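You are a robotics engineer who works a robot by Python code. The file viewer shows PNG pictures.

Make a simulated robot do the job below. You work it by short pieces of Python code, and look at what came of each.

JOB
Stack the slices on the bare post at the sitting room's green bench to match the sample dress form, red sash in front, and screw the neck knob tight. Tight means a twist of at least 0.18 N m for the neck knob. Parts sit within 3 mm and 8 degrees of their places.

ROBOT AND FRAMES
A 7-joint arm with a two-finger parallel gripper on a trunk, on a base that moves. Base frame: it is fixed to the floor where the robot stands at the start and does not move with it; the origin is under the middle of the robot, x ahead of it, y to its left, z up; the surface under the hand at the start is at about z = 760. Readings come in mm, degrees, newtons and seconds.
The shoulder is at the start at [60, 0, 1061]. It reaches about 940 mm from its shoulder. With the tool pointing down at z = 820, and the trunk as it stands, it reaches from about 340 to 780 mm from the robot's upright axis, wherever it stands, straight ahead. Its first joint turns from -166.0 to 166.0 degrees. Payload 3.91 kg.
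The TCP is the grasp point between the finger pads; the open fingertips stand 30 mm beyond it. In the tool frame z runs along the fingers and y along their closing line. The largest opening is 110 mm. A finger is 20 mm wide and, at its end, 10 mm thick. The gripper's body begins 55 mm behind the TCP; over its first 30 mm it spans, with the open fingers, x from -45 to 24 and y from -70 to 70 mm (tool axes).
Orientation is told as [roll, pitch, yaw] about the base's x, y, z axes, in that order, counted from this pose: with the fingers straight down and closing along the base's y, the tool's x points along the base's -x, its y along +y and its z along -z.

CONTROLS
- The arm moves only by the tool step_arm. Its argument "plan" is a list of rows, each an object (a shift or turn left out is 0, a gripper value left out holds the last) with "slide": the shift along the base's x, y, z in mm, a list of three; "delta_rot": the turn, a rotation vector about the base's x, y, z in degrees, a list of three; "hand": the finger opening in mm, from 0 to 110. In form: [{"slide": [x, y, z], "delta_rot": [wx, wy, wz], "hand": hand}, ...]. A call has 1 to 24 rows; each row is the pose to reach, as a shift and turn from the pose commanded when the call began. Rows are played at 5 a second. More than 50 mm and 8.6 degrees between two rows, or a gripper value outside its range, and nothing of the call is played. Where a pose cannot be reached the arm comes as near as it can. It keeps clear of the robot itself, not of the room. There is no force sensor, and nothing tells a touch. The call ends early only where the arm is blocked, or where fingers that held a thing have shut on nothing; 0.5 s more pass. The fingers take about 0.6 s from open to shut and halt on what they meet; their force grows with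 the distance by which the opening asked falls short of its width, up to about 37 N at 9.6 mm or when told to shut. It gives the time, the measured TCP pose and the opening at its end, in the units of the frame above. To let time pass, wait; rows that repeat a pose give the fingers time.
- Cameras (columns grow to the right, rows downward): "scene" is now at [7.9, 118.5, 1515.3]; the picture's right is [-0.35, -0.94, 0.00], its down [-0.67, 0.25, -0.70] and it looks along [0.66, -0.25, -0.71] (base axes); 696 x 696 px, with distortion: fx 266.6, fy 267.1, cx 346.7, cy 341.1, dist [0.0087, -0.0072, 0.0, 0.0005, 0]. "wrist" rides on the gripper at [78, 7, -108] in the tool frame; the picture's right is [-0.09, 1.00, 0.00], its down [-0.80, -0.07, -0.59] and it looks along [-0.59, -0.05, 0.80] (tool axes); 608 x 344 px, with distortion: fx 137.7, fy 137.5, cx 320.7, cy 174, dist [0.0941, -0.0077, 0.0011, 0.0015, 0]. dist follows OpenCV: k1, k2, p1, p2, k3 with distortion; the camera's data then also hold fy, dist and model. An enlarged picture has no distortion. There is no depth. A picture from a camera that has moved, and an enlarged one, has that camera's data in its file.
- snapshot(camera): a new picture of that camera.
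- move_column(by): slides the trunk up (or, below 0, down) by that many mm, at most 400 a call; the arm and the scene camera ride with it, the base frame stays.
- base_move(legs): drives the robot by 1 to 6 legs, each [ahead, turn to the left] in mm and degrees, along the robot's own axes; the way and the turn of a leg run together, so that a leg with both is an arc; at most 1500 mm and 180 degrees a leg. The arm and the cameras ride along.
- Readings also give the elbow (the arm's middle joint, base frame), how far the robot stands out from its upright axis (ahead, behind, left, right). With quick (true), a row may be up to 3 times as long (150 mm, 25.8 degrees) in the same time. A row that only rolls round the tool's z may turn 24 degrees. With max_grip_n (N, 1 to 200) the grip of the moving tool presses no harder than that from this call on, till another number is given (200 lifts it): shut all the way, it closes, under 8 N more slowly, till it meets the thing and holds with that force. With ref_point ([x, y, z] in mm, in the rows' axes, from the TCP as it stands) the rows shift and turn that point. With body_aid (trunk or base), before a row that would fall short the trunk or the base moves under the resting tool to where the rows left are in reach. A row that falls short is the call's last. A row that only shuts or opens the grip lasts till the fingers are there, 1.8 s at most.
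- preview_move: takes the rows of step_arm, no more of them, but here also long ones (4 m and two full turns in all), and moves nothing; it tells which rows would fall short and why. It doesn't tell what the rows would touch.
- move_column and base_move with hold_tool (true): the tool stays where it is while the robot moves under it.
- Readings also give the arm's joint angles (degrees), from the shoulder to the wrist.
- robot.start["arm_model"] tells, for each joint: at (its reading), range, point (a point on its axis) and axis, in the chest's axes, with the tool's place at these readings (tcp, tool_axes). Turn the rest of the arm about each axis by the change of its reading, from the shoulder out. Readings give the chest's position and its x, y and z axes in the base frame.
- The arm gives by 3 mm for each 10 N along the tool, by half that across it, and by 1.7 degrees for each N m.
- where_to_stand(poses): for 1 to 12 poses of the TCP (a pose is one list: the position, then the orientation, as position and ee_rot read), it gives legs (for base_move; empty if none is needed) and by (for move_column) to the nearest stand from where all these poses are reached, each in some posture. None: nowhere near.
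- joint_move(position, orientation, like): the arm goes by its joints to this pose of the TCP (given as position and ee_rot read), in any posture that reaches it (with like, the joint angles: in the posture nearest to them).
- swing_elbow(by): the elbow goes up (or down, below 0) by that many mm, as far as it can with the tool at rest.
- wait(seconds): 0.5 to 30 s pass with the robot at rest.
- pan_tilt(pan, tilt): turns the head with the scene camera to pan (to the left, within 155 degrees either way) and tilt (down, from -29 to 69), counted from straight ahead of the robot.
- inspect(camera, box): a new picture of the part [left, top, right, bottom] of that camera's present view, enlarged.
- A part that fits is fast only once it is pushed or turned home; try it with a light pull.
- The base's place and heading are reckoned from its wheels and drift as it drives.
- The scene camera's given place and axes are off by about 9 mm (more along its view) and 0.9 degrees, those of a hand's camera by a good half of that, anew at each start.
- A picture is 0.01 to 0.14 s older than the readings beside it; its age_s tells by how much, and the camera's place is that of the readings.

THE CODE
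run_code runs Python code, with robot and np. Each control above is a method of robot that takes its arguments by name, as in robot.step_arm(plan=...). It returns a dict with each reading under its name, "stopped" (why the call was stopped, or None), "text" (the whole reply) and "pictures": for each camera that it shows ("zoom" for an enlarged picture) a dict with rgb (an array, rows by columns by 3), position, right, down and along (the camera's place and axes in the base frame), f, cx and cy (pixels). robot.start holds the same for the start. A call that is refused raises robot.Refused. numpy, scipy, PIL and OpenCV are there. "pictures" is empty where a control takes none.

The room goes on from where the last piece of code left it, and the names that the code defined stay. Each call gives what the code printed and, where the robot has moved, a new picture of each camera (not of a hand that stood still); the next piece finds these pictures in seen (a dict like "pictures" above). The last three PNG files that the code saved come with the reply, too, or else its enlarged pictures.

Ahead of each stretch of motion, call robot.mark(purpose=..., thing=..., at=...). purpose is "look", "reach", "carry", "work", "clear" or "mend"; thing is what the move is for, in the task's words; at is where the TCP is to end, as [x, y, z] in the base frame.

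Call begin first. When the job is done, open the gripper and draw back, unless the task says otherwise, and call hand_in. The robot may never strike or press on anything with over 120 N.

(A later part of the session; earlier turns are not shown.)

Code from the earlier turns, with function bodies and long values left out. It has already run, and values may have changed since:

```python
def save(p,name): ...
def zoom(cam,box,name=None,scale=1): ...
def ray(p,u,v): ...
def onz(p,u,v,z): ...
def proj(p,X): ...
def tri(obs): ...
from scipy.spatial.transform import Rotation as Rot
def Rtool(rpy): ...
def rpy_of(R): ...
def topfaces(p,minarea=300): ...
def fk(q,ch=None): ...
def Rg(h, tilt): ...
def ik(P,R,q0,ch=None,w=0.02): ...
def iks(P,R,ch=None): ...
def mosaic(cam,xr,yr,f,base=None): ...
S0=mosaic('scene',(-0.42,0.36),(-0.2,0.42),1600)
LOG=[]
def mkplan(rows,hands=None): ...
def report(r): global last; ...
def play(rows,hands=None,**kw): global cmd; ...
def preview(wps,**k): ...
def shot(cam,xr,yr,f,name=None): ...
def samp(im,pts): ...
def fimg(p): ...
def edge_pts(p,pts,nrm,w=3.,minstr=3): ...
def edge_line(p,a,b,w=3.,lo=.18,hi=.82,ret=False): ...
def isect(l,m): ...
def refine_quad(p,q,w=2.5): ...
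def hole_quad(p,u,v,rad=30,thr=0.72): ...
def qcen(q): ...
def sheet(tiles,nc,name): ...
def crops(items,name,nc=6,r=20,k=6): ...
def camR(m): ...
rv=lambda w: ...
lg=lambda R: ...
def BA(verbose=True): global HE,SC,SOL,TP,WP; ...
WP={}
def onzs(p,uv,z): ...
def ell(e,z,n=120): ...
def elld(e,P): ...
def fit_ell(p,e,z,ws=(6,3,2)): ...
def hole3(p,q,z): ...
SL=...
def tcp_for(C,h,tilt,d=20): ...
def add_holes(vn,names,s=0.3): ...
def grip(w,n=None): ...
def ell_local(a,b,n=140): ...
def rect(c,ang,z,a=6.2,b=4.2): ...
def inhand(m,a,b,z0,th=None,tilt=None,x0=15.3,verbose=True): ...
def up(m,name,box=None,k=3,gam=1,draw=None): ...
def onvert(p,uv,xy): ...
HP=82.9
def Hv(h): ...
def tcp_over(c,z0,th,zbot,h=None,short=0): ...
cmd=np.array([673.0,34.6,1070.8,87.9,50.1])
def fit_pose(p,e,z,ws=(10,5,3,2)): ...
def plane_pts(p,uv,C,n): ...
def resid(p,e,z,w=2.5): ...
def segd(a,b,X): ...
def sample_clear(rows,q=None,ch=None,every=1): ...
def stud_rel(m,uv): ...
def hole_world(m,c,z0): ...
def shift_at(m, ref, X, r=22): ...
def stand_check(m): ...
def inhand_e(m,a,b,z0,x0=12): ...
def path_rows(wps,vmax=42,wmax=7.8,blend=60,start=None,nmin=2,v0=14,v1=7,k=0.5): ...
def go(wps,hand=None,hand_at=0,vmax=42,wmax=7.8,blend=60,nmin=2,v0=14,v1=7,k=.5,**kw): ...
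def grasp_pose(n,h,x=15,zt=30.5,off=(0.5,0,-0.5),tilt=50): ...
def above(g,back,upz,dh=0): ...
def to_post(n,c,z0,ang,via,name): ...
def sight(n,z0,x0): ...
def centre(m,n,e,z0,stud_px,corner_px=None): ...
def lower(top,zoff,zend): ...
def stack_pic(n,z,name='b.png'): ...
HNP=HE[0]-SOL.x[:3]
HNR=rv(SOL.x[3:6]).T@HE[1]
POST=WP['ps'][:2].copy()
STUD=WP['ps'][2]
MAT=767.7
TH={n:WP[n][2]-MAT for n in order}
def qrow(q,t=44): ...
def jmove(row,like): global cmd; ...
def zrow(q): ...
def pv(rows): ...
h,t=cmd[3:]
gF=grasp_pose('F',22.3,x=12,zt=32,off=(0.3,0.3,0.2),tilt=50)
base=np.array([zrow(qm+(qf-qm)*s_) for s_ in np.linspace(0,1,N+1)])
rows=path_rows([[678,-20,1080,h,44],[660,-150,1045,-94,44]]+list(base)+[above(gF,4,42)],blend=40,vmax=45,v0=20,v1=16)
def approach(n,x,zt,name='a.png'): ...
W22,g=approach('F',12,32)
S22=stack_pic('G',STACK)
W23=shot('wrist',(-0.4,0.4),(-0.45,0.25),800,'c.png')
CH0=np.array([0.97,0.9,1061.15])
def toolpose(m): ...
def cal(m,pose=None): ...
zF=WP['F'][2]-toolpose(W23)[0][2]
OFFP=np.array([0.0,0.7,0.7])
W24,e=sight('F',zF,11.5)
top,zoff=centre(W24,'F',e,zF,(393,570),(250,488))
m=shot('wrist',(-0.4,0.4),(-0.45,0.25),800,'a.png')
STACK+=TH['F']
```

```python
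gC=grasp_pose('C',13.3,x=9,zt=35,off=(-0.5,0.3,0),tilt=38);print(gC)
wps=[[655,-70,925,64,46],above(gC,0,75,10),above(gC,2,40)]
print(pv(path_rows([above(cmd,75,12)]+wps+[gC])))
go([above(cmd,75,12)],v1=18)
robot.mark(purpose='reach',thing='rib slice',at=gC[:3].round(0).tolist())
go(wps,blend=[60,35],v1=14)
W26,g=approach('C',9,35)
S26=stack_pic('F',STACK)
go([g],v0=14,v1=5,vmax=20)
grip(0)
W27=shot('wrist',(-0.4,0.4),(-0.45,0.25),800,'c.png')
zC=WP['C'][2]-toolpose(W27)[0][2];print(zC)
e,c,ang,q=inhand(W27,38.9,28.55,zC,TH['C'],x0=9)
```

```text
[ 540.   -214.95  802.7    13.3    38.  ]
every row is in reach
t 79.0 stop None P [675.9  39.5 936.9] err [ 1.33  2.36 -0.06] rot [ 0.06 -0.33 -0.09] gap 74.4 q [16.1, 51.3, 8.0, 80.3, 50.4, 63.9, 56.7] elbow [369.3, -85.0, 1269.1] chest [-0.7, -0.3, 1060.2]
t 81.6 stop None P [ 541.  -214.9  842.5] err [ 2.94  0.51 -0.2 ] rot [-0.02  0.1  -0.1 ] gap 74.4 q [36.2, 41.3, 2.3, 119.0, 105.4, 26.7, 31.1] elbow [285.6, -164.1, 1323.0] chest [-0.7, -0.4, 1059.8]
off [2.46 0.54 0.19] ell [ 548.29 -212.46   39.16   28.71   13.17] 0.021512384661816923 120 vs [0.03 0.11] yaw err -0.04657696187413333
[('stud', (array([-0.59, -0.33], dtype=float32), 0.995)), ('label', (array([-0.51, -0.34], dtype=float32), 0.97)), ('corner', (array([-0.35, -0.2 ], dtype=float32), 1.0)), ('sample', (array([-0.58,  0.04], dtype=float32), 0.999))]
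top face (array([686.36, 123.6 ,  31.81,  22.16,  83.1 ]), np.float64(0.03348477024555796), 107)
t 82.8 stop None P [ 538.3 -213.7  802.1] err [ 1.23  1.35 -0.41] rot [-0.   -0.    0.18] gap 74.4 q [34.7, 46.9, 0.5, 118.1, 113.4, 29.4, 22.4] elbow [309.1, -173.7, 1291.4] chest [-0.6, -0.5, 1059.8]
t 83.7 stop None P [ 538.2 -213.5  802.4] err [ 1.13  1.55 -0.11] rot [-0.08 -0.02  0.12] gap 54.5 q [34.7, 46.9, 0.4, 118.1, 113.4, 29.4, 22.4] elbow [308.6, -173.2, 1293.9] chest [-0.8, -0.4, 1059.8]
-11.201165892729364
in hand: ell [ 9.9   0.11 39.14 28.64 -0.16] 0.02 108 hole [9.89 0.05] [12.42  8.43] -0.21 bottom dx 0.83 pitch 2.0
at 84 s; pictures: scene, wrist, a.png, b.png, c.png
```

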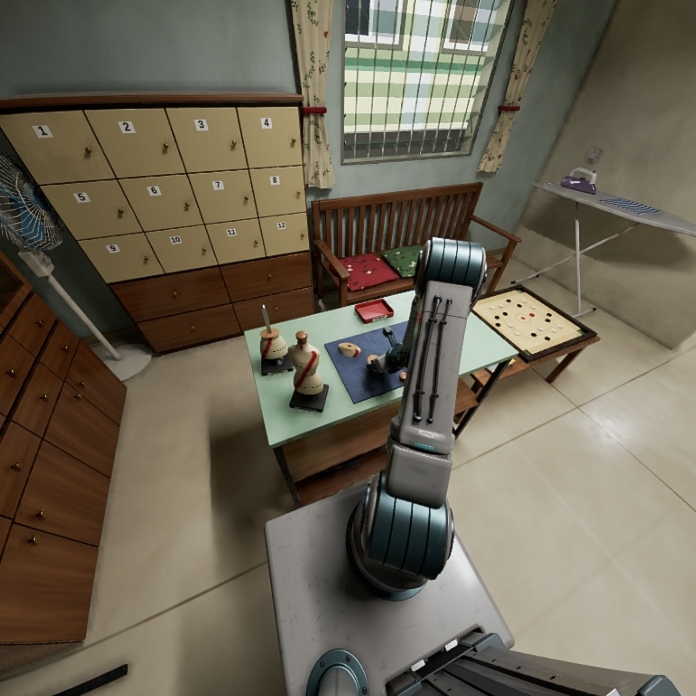

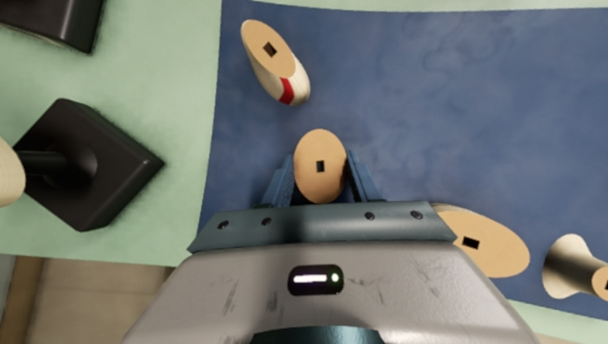

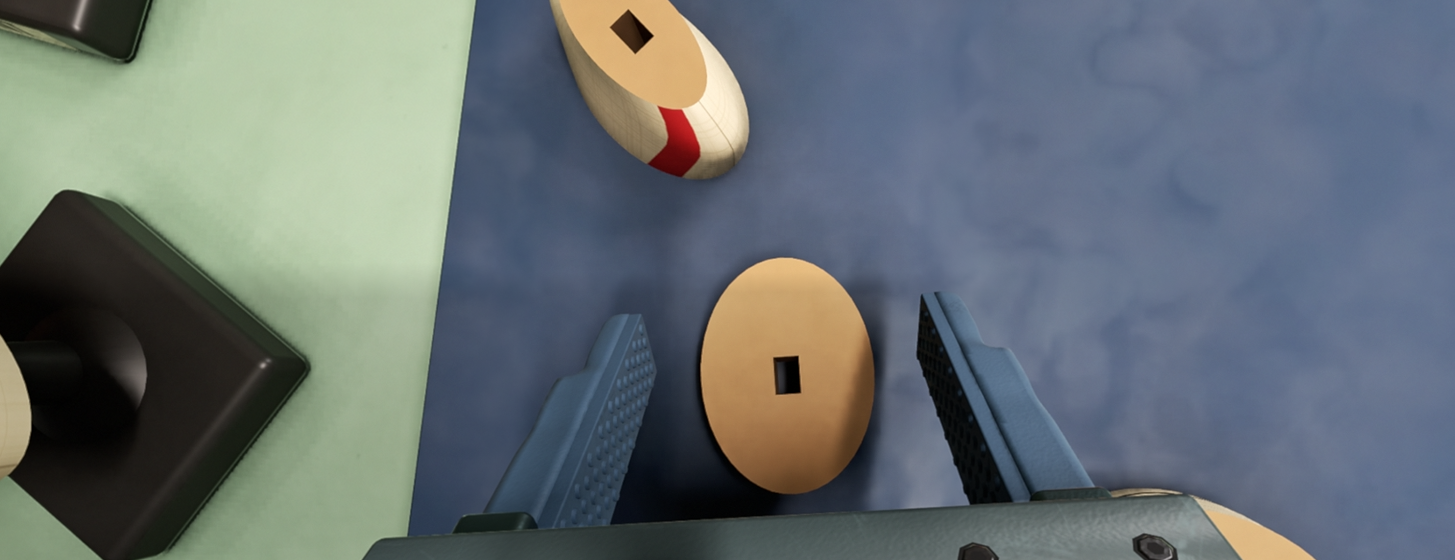

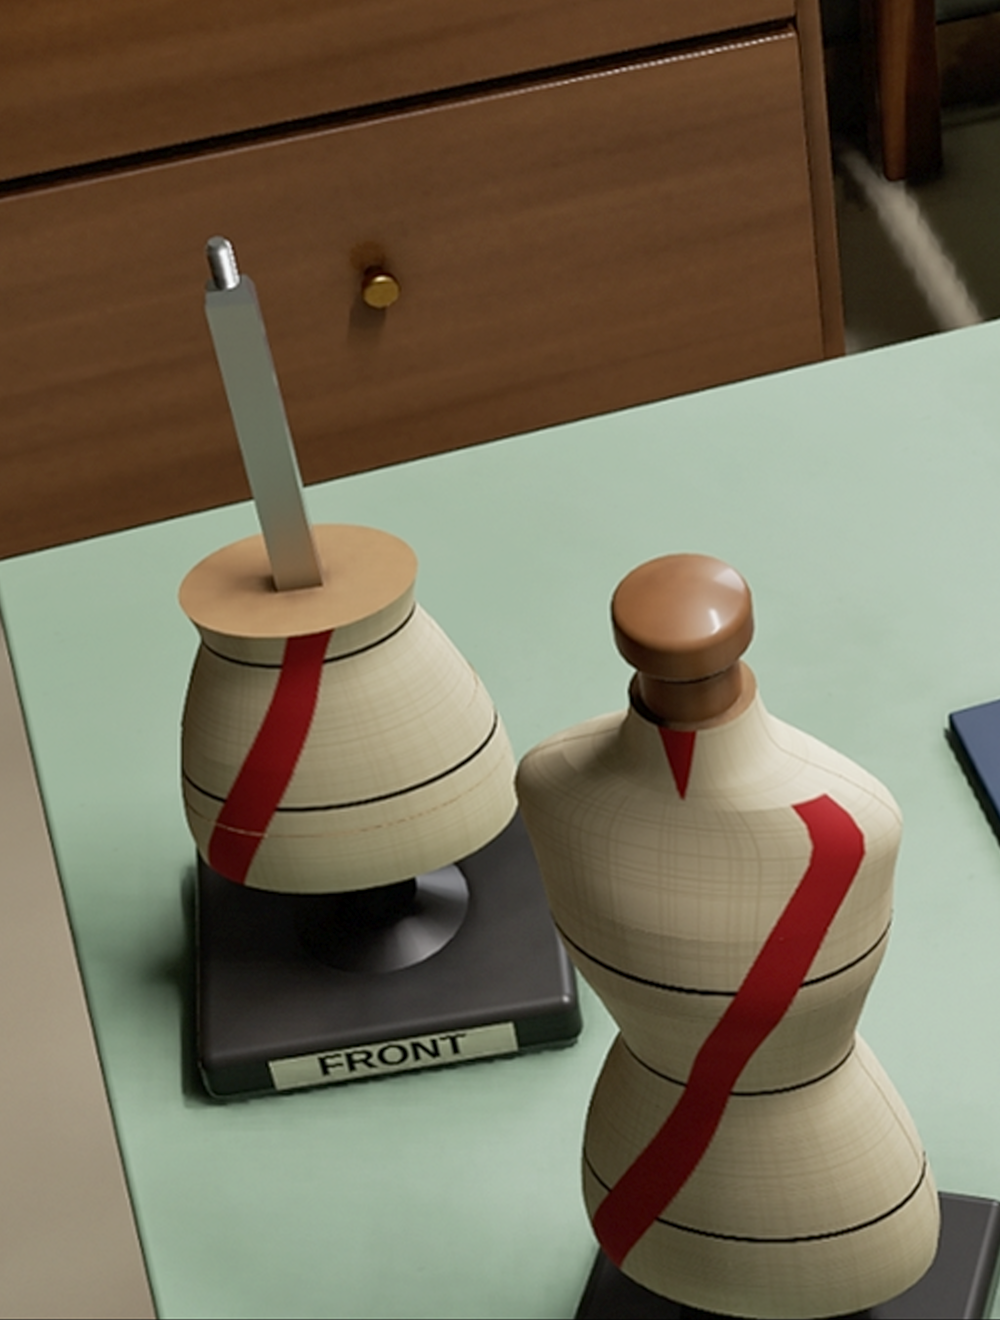

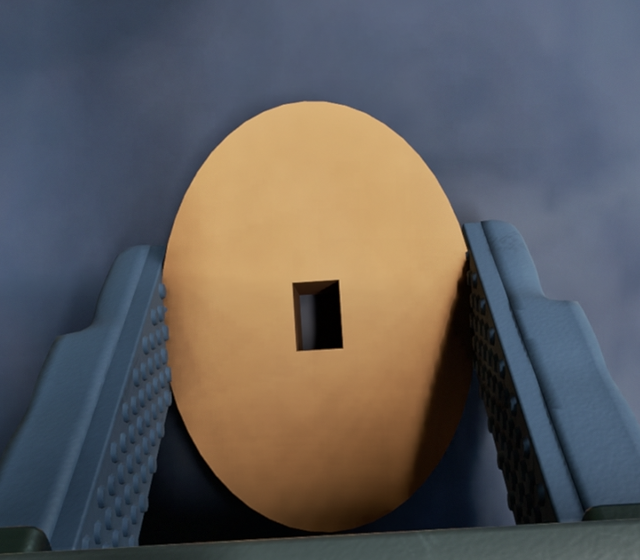

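```python
def to_post(n,c,z0,ang,via,name,lift_dh=3):
    h=HP+0.1-ang;t=cmd[4];cp=Rg(0,t)@HE[0];short=(TH[n]/2+7)*(c[0]-cp[0])/(cp[2]-z0)
    g=np.r_[tcp_over(c,z0,TH[n],STUD+7,h,short=short)-OFFP,h,t]
    wps=[above(cmd,0,70,lift_dh)]+via+[above(g,90,8),g];rows=path_rows(wps,blend=[35]+[70]*len(via)+[35],vmax=38,v0=10)
    tx=pv(rows);print(len(rows),tx);assert tx.startswith('every')
    robot.mark(purpose='carry',thing=name,at=tcp_over(c,z0,TH[n],STACK,h).round(0).tolist())
    play(rows)
OFFP=np.array([0.6,0.3,-0.8]);STACK=916.0
to_post('C',e[:2],zC,e[4],[[650,-80,960,62,38]],'rib slice')
W28,e=sight('C',zC,9.9)
```

```text
17 every row is in reach
t 87.6 stop None P [ 684.8  112.2 1073.3] err [0.49 0.69 0.32] rot [-0.12 -0.14  0.12] gap 54.5 q [3.4, 39.5, 3.8, 72.2, 38.2, 68.6, 81.6] elbow [332.7, -11.8, 1330.4] chest [-0.7, -0.4, 1059.8]
in hand: ell [10.12  0.09 39.11 28.58 -0.04] 0.021 109 hole [ 9.98 -0.  ] [12.6  8.6] -0.25 bottom dx 0.28 pitch 0.7
off [0.63 1.32 0.96]
hole bottom [ 686.09  122.81 1038.87] stud px in c.png [430.44 508.31]
at 88 s; pictures: scene, wrist, a.png, c.png, b.png
```

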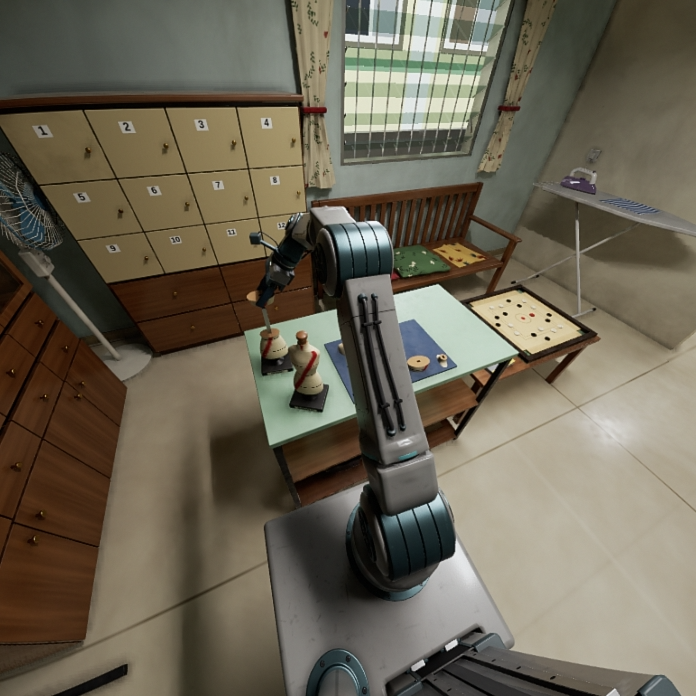

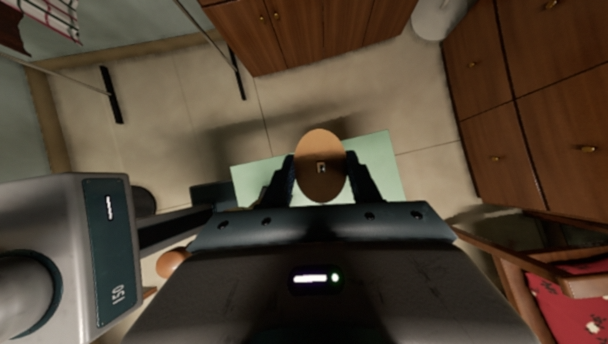

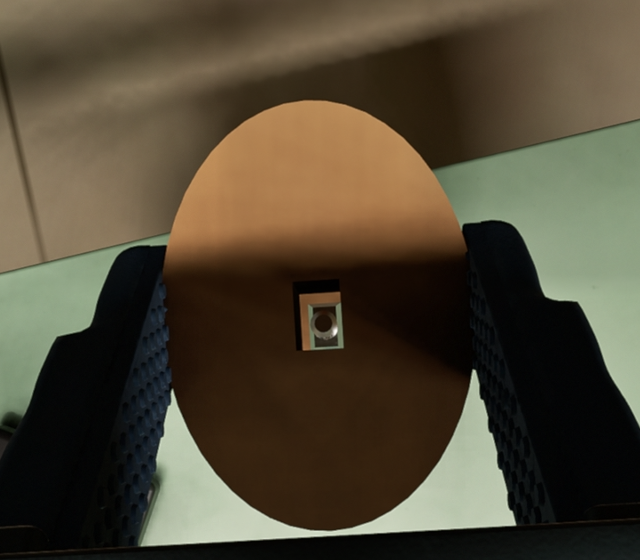

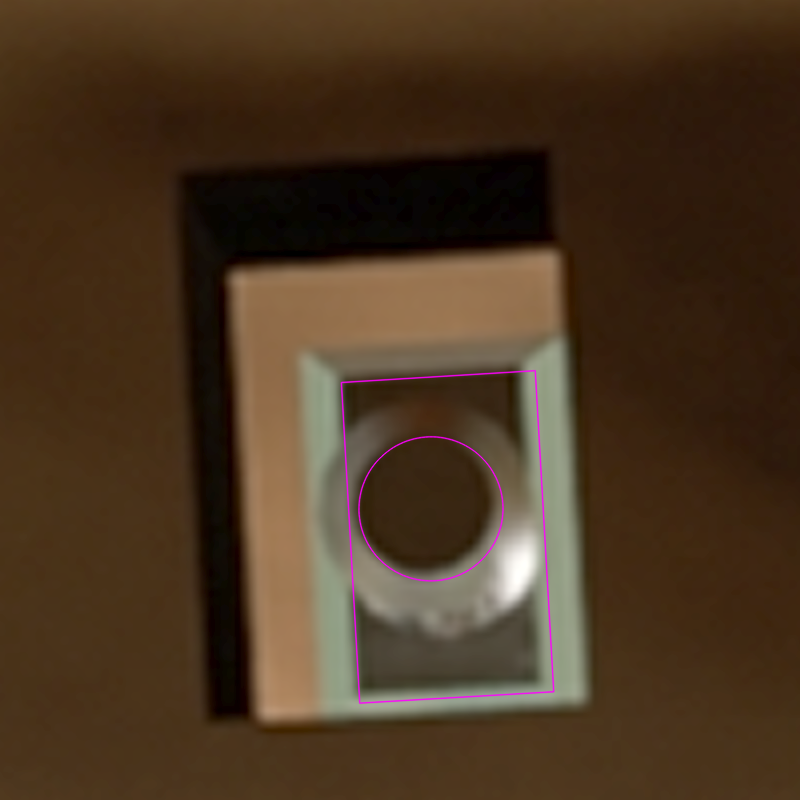

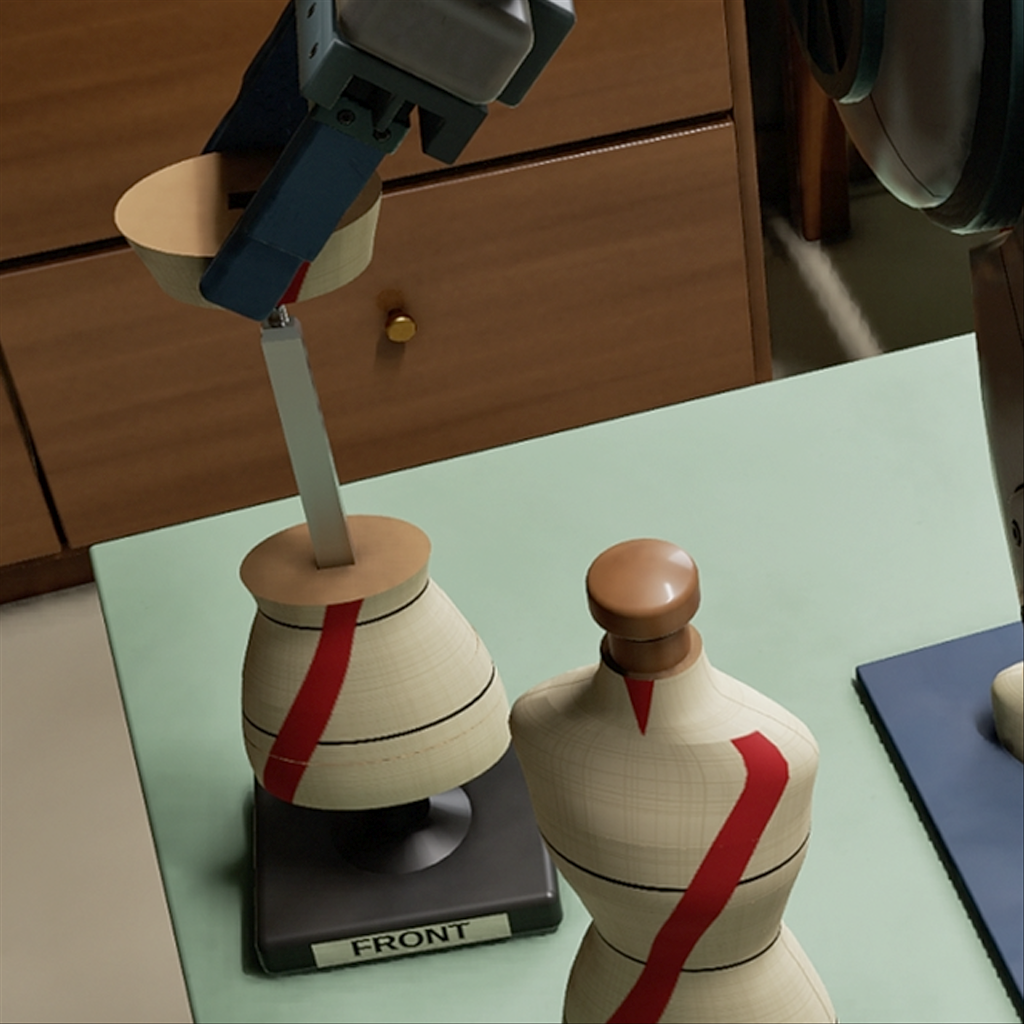

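```python
def lower(top,zoff,zend):
    h,t=cmd[3],cmd[4]
    if np.linalg.norm(top-cmd[:3])>2.5: rows=[[*(cmd[:3]*.35+top*.65),h,t],[*(top-[0,0,1.5]),h,t]];z=top[2]-1.5
    else: rows=[[*(top-[0,0,3]),h,t]];z=top[2]-3
    v=4.
    while z>zend+.05:
        v=min(v+1,5.5) if z-zoff>1008 else min(v+5,20)
        z=max(zend,z-min(v,2.5+0.45*(z-zend)));rows.append([*top[:2],z,h,t])
    print(len(rows),'rows');return play(np.array(rows))
top,zoff=centre(W28,'C',e,zC,(423,502),(229,268))
lower(top,zoff,STACK+zoff+0.3)
m=shot('wrist',(-0.4,0.4),(-0.45,0.25),800,'a.png');inhand_e(m,*SL['C'][1:],zC,10);print(toolpose(m)[0]-cmd[:3])
robot.mark(purpose='clear',thing='rib slice',at=above(cmd,75,15)[:3].round(0).tolist())
grip(76)
STACK+=TH['C'];S29=stack_pic('C',STACK)
```

```text
top [10.12  0.09] bottom [10.36  0.49]
ds [-0.17  0.21] move [0.13 0.32 0.  ]
14 rows
t 90.6 stop None P [685.  112.1 951.8] err [0.56 0.27 1.39] rot [-0.05 -0.47 -0.03] gap 54.5 q [4.6, 47.4, 5.7, 79.2, 41.5, 56.6, 71.1] elbow [362.1, -19.6, 1289.2] chest [-0.5, -0.2, 1059.8]
in hand: ell [10.11  0.08 39.11 28.59  0.01] 0.02 106
[0.46 1.75 1.09]
t 91.1 stop None P [684.  111.9 948.7] err [-0.44  0.07 -1.71] rot [0.11 0.07 0.2 ] gap 76.5 q [4.7, 47.6, 5.7, 79.2, 41.5, 56.9, 71.3] elbow [366.5, -21.5, 1289.4] chest [-0.8, -0.3, 1059.8]
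[('stud', (array([-0.65, -0.3 ], dtype=float32), 0.985)), ('label', (array([-0.54, -0.36], dtype=float32), 0.913)), ('corner', (array([-0.61, -0.22], dtype=float32), 0.999)), ('sample', (array([ 1.18, -0.07], dtype=float32), 0.618))]
top face (array([686.26, 122.82,  39.38,  28.6 ,  82.06]), np.float64(0.08400678971546223), 60)
at 91 s; pictures: scene, wrist, a.png, b.png
```

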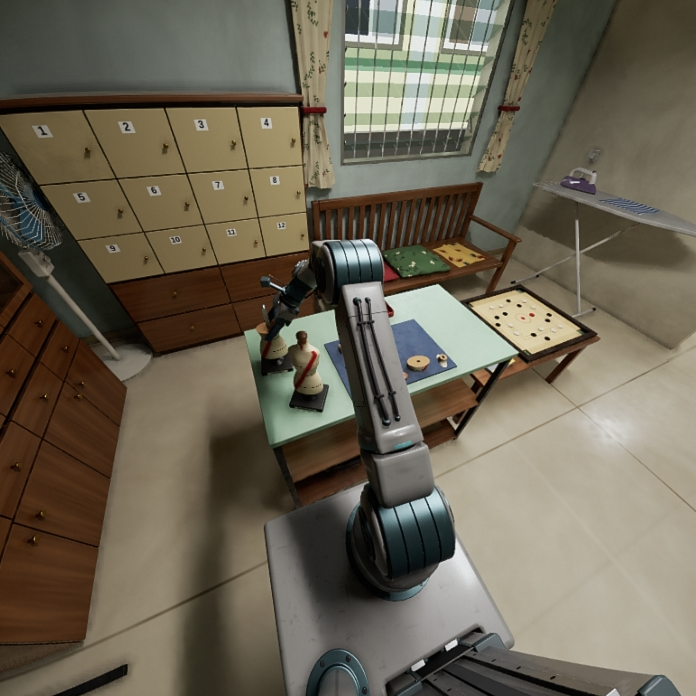

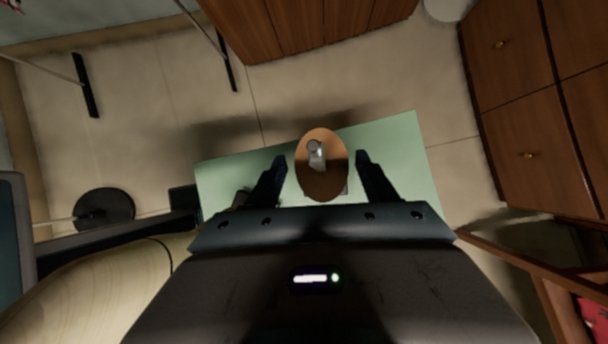

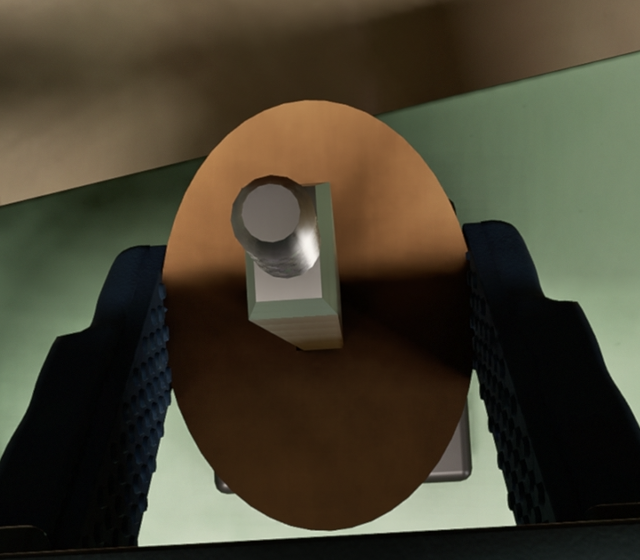

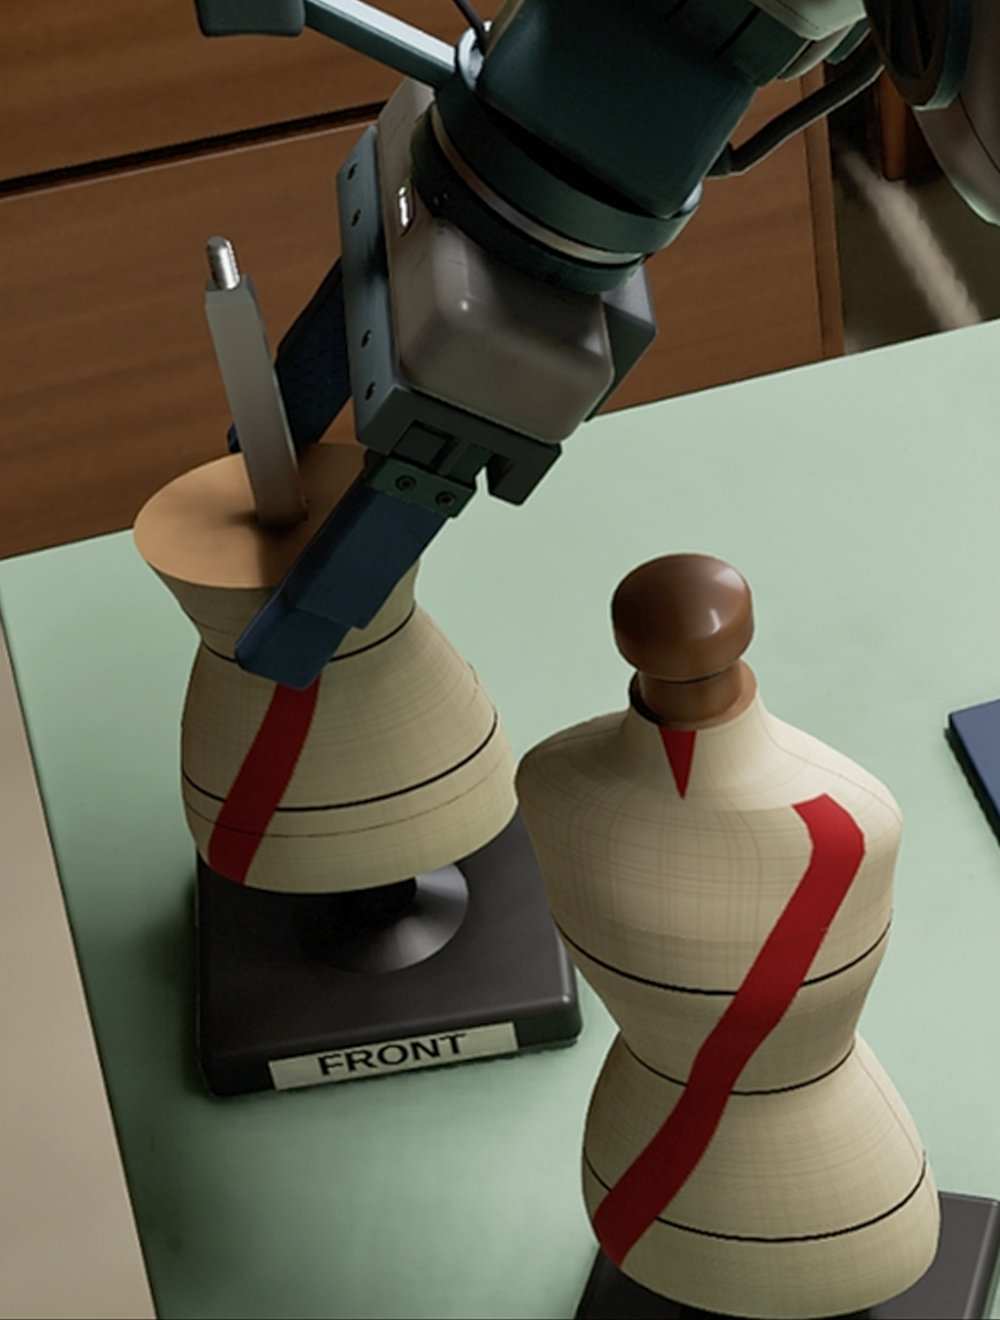

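```python
gE=grasp_pose('E',83.5,x=11,zt=33,off=(0.5,0.5,0),tilt=38);print(gE)
wps=[[620,-130,915,83.3,38],above(gE,-6,75),above(gE,0,40)]
print(pv(path_rows([above(cmd,75,8)]+wps+[gE])));sample_clear(path_rows([above(cmd,75,8)]+wps),every=4)
go([above(cmd,75,8)],v1=18)
robot.mark(purpose='reach',thing='bust slice',at=gE[:3].round(0).tolist())
go(wps,blend=[60,35],v1=14)
W30,g=approach('E',11,33)
S30=stack_pic('C',STACK)
go([g],v0=14,v1=5,vmax=20)
W31k=shot('wrist',(-0.7,0.4),(-1.1,0.25),800,'a.png')
grip(0)
W31=shot('wrist',(-0.4,0.4),(-0.45,0.25),800,'c.png')
zE=WP['E'][2]-toolpose(W31)[0][2];print(zE)
e,c,ang,q=inhand(W31,42,25.7,zE,TH['E'],x0=11)
```

```text
[ 500.15 -366.96  800.7    83.5    38.  ]
every row is in reach
[682.  92. 953.  83.  38.] 0.0 [ 6. 47.  5. 79. 41. 58. 70.] [280. 160. 128.]
[643. -60. 933.  83.  38.] 0.0 [19. 47.  2. 82. 40. 65. 57.] [307. 230. 137.]
[ 581. -206.  902.   83.   38.] 0.0 [32. 51. -1. 81. 37. 72. 44.] [332. 318. 222.]
[ 509. -345.  875.   83.   38.] 0.0 [44. 59. -5. 70. 32. 81. 35.] [351. 397. 346.]
[ 500. -367.  841.   84.   38.] 0.0 [47. 64. -4. 66. 31. 81. 33.] [350. 403. 367.]
t 92.2 stop None P [675.9  38.5 959.6] err [0.39 1.14 1.19] rot [0.11 0.07 0.2 ] gap 76.5 q [11.1, 46.4, 4.5, 79.6, 40.4, 61.9, 66.7] elbow [357.5, -54.8, 1296.5] chest [-0.7, -0.2, 1059.8]
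t 95.4 stop None P [ 499.7 -365.6  840.6] err [-0.45  1.36 -0.1 ] rot [ 0.11  0.07 -0.14] gap 76.5 q [46.9, 63.4, -4.2, 66.6, 31.1, 80.4, 33.3] elbow [300.8, -261.6, 1198.3] chest [-0.8, -0.5, 1059.8]
off [-0.54  1.91 -0.28] ell [ 501.63 -355.31   42.14   25.99   83.41] 0.044848980647716426 103 vs [-0.27  0.22] yaw err -0.1706269271257406
[('stud', (array([-0.42, -0.32], dtype=float32), 0.993)), ('label', (array([-0.39, -0.39], dtype=float32), 0.973)), ('corner', (array([-0.2, -0.2], dtype=float32), 1.0)), ('sample', (array([-0.54, -0.11], dtype=float32), 0.998))]
top face (array([686.43, 123.1 ,  38.94,  28.57,  83.  ]), np.float64(0.04025748372490508), 107)
t 96.5 stop None P [ 500.6 -366.6  802.6] err [-0.3   1.54  1.62] rot [ 0.09 -0.09  0.06] gap 76.5 q [47.1, 67.7, -3.9, 64.4, 31.3, 78.4, 32.0] elbow [303.7, -270.7, 1172.0] chest [-0.6, -0.6, 1059.8]
t 97.4 stop None P [ 500.7 -366.7  802.7] err [-0.2   1.44  1.72] rot [ 0.09 -0.09  0.06] gap 55.2 q [47.1, 67.8, -3.9, 64.3, 31.3, 78.5, 32.1] elbow [308.9, -266.4, 1169.6] chest [-0.8, -0.5, 1059.8]
-8.758308172043144
in hand: ell [10.95  0.09 42.29 25.9  -0.29] 0.021 107 hole [10.98  0.1 ] [12.41  8.44] -0.29 bottom dx 0.05 pitch 0.1
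at 97 s; pictures: scene, wrist, b.png, a.png, c.png
```

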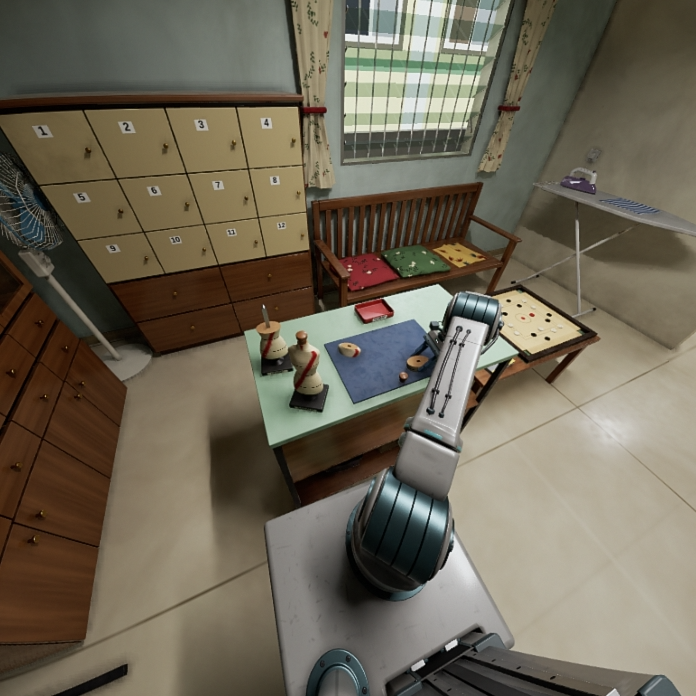

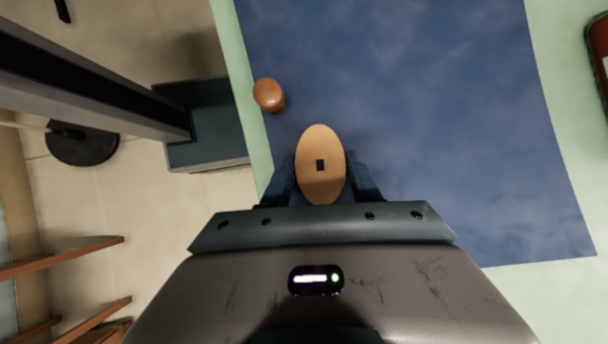

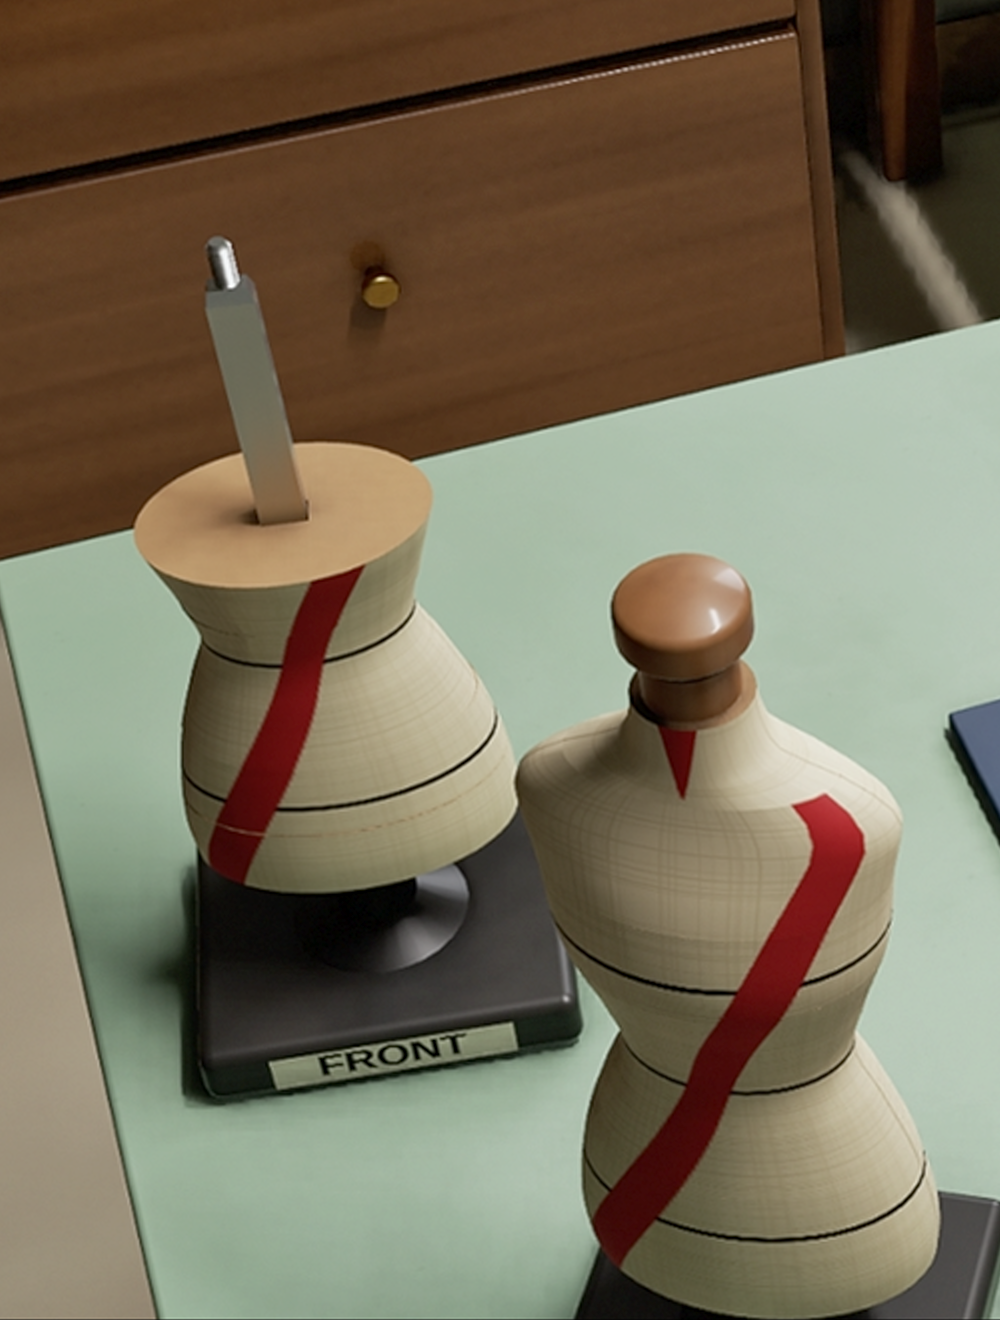

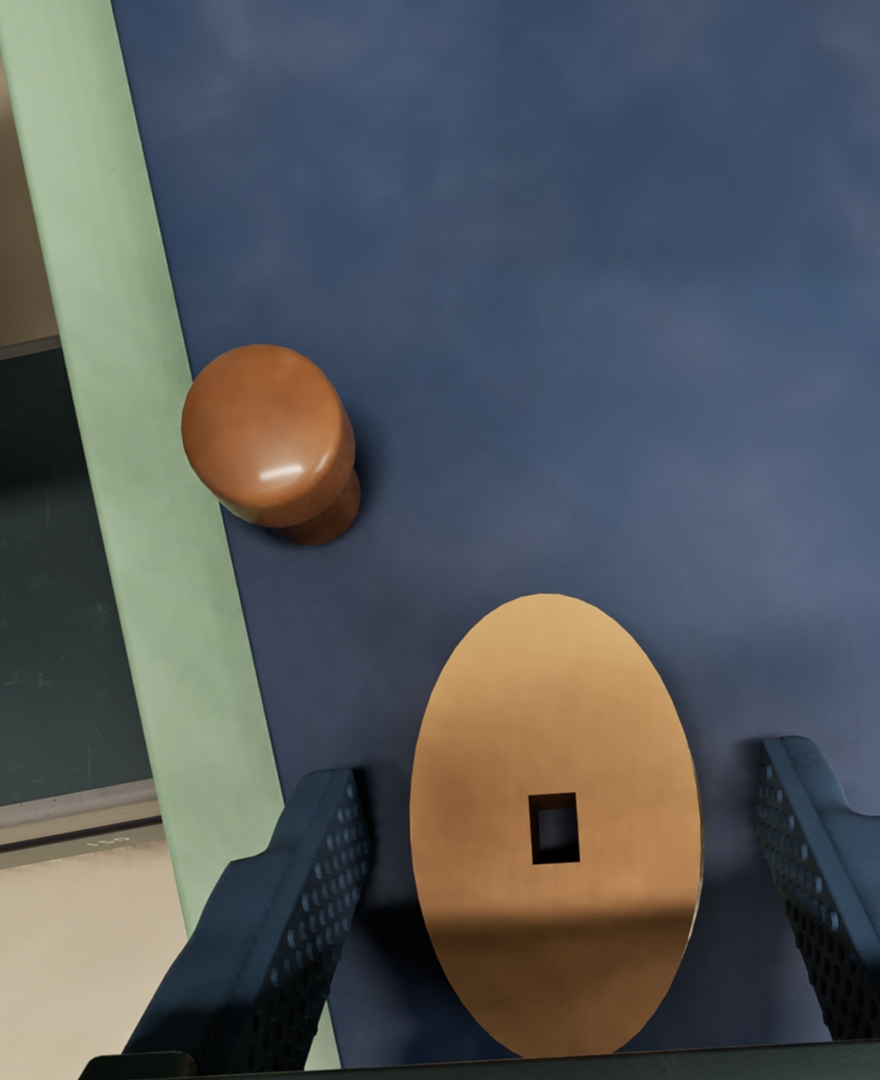

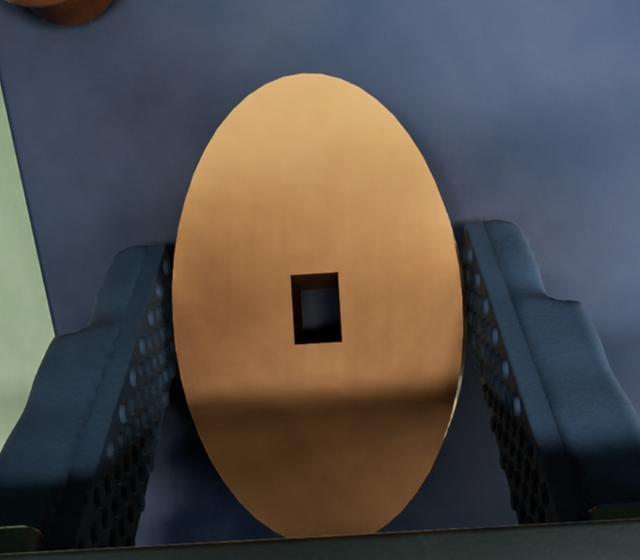

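```python
OFFP=np.array([0.6,0.8,0.0]);STACK=940.1
to_post('E',e[:2],zE,e[4],[[635,-100,975,83.4,38]],'bust slice',lift_dh=0)
W32,e=sight('E',zE,11)
```

```text
20 every row is in reach
t 101.8 stop None P [ 683.9  110.  1072.8] err [-0.26  0.29  1.08] rot [ 0.06 -0.32  0.17] gap 55.2 q [4.1, 39.5, 4.3, 72.7, 38.2, 68.6, 80.9] elbow [328.9, -15.5, 1331.8] chest [-0.7, -0.2, 1059.8]
in hand: ell [11.03  0.08 42.22 25.84 -0.27] 0.025 103 hole [10.93  0.08] [12.55  8.58] -0.28 bottom dx 0.02 pitch 0.0
off [-0.72 -0.29  0.34]
hole bottom [ 684.71  120.44 1037.49] stud px in c.png [460.4  377.99]
at 102 s; pictures: scene, wrist, a.png, c.png, b.png
```

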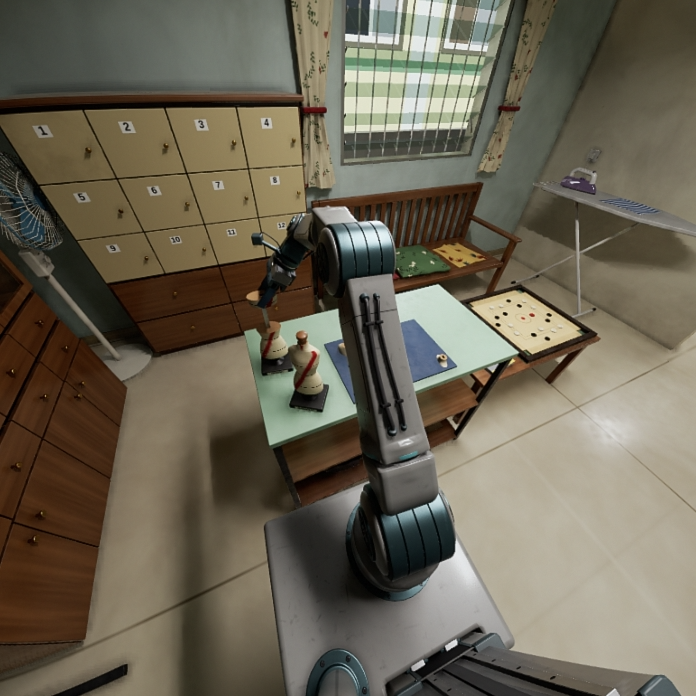

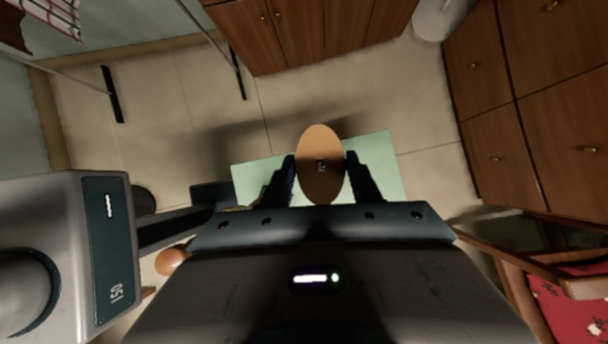

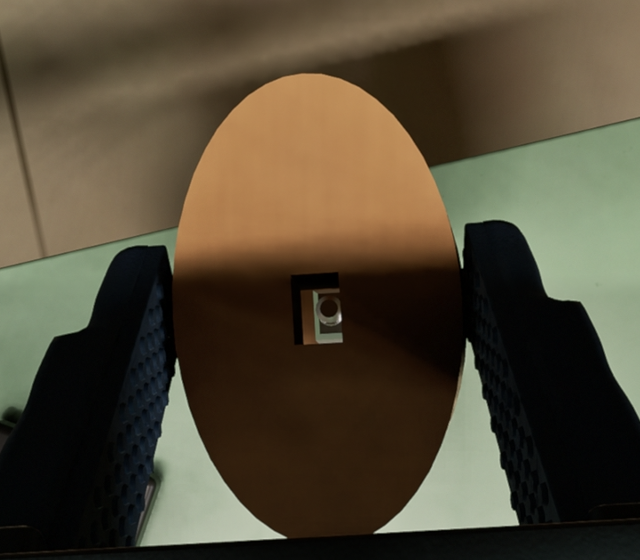

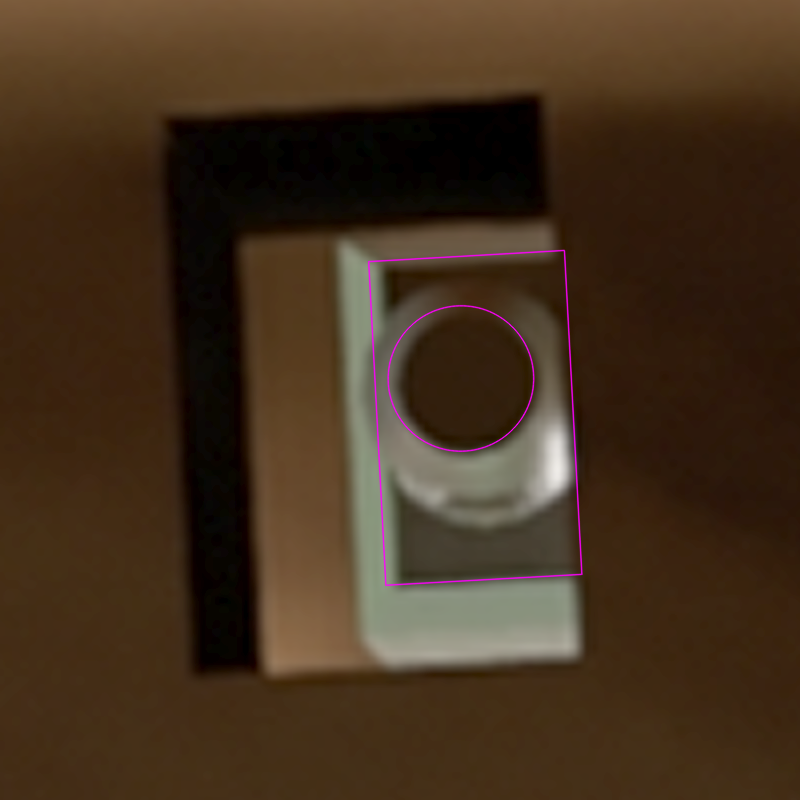

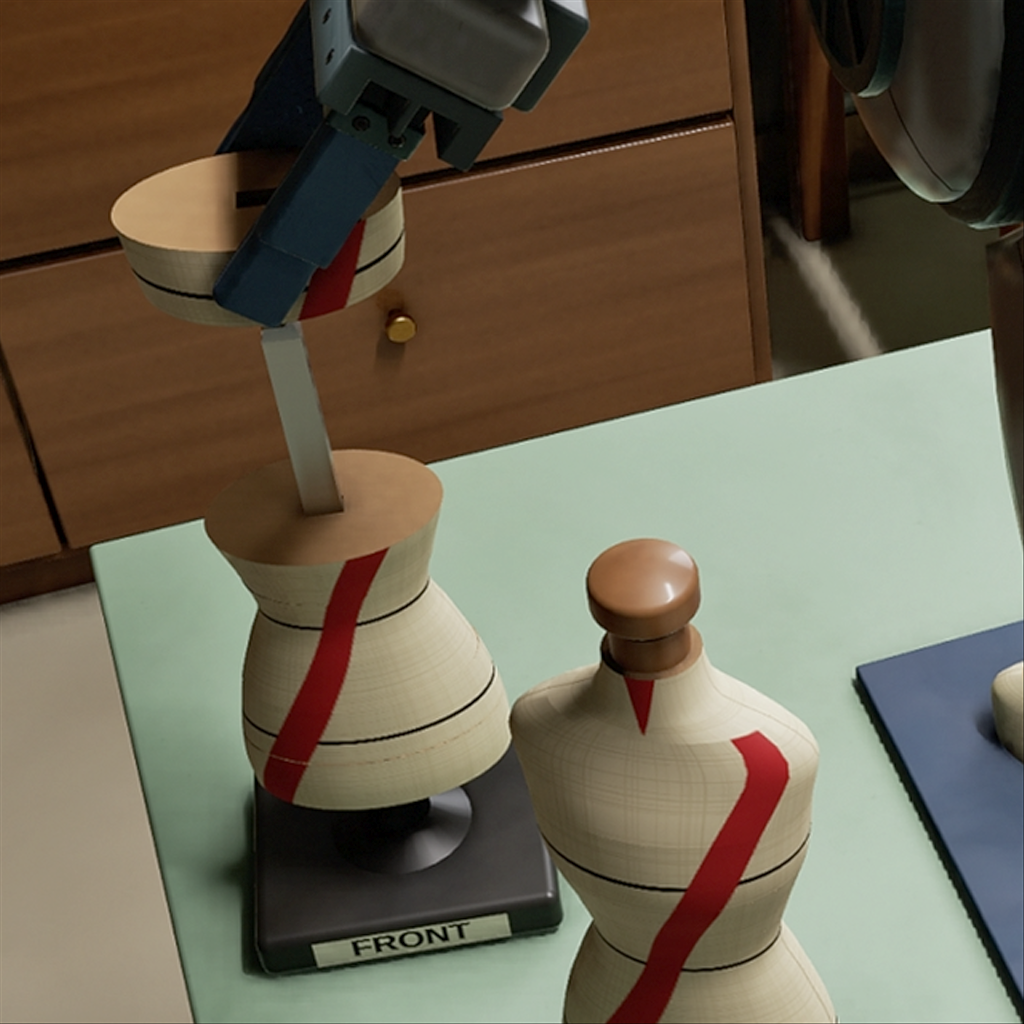

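```python
top,zoff=centre(W32,'E',e,zE,(470,380),(238,238))
lower(top,zoff,STACK+zoff+0.3)
m=shot('wrist',(-0.4,0.4),(-0.45,0.25),800);e2=inhand_e(m,*SL['E'][1:],zE,11);o=toolpose(m)[0]-cmd[:3];print(o)
assert abs(e2[0]-e[0])<.5 and abs(e2[2]-e[2])<.3 and o[2]<3
robot.mark(purpose='clear',thing='bust slice',at=above(cmd,75,8)[:3].round(0).tolist())
grip(72)
STACK+=TH['E']
go([above(cmd,75,8)],v1=18)
gA=grasp_pose('A',52.9,x=10.5,zt=33,off=(0.8,0.8,0),tilt=38);print(gA)
robot.mark(purpose='reach',thing='shoulder slice',at=gA[:3].round(0).tolist())
go([[662,-50,955,72,38],above(gA,-3,80,4),above(gA,0,45)],blend=[60,35],v1=14)
W33,g=approach('A',10.5,33)
S33=stack_pic('E',STACK)
go([g],v0=14,v1=5,vmax=20)
grip(0)
W34=shot('wrist',(-0.4,0.4),(-0.45,0.25),800,'c.png')
zA=WP['A'][2]-toolpose(W34)[0][2];print(zA)
e,c,ang,q=inhand(W34,31.5,15.4,zA,TH['A'],x0=10.5)
```

```text
top [11.03  0.08] bottom [11.09  0.17]
ds [ 0.25 -0.1 ] move [1.75 2.53 0.  ]
14 rows
t 104.8 stop None P [685.1 112.  976.3] err [-0.81 -0.24  1.67] rot [ 0.29 -0.11  0.35] gap 55.2 q [4.7, 46.0, 5.6, 77.6, 40.4, 59.6, 73.4] elbow [356.8, -20.7, 1298.5] chest [-1.0, -0.3, 1059.8]
in hand: ell [11.04  0.1  42.22 25.84 -0.26] 0.022 106
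[-0.23  0.25  1.18]
t 105.4 stop None P [686.4 112.  974.5] err [ 0.49 -0.24 -0.13] rot [ 0.19 -0.1  -0.15] gap 72.3 q [4.6, 45.9, 5.5, 77.7, 40.6, 59.2, 73.7] elbow [358.1, -22.4, 1295.8] chest [-0.7, -0.3, 1059.8]
t 106.4 stop None P [676.4  38.7 980.7] err [-0.74  0.95 -1.93] rot [ 0.19 -0.1  -0.15] gap 72.3 q [11.0, 45.0, 4.5, 78.6, 39.8, 63.7, 68.6] elbow [346.1, -52.4, 1301.7] chest [-0.8, -0.4, 1059.8]
[ 642.01 -154.26  800.7    52.9    38.  ]
t 108.5 stop None P [ 641.1 -153.6  846.7] err [-0.91  0.66  1.  ] rot [-0.17 -0.07  0.08] gap 72.3 q [28.3, 52.2, 2.6, 90.6, 55.2, 44.4, 57.0] elbow [343.8, -150.1, 1265.2] chest [-0.7, -0.6, 1059.8]
off [0.07 2.   0.66] ell [ 648.8  -144.08   31.79   15.38   52.84] 0.02667422864426036 120 vs [-0.34  1.01] yaw err 0.004696095909779675
[('stud', (array([-1.04, -0.15], dtype=float32), 0.997)), ('label', (array([-0.77, -0.22], dtype=float32), 0.987)), ('corner', (array([-0.56, -0.1 ], dtype=float32), 1.0)), ('sample', (array([-1.14,  0.15], dtype=float32), 0.998))]
top face (array([686.49, 123.8 ,  42.12,  25.8 ,  83.25]), np.float64(0.03008159072324495), 110)
t 109.7 stop None P [ 642.1 -153.7  800.6] err [-0.29  0.74  0.56] rot [-0.17 -0.07  0.04] gap 72.3 q [29.3, 57.6, 3.8, 88.9, 56.8, 41.8, 53.2] elbow [356.2, -168.0, 1232.5] chest [-0.8, -0.4, 1059.8]
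t 110.9 stop None P [ 641.6 -154.8  802. ] err [-0.79 -0.36  1.96] rot [-0.11 -0.31  0.02] gap 46.5 q [29.5, 57.5, 4.0, 88.9, 56.9, 41.9, 53.0] elbow [356.2, -168.0, 1232.5] chest [-1.1, -0.3, 1059.8]
-2.1335399411528897
in hand: ell [11.75 -0.15 31.66 15.32  0.09] 0.022 117 hole [11.79 -0.17] [12.33  8.39] -0.03 bottom dx 0.36 pitch 0.6
at 111 s; pictures: scene, wrist, a.png, b.png, c.png
```

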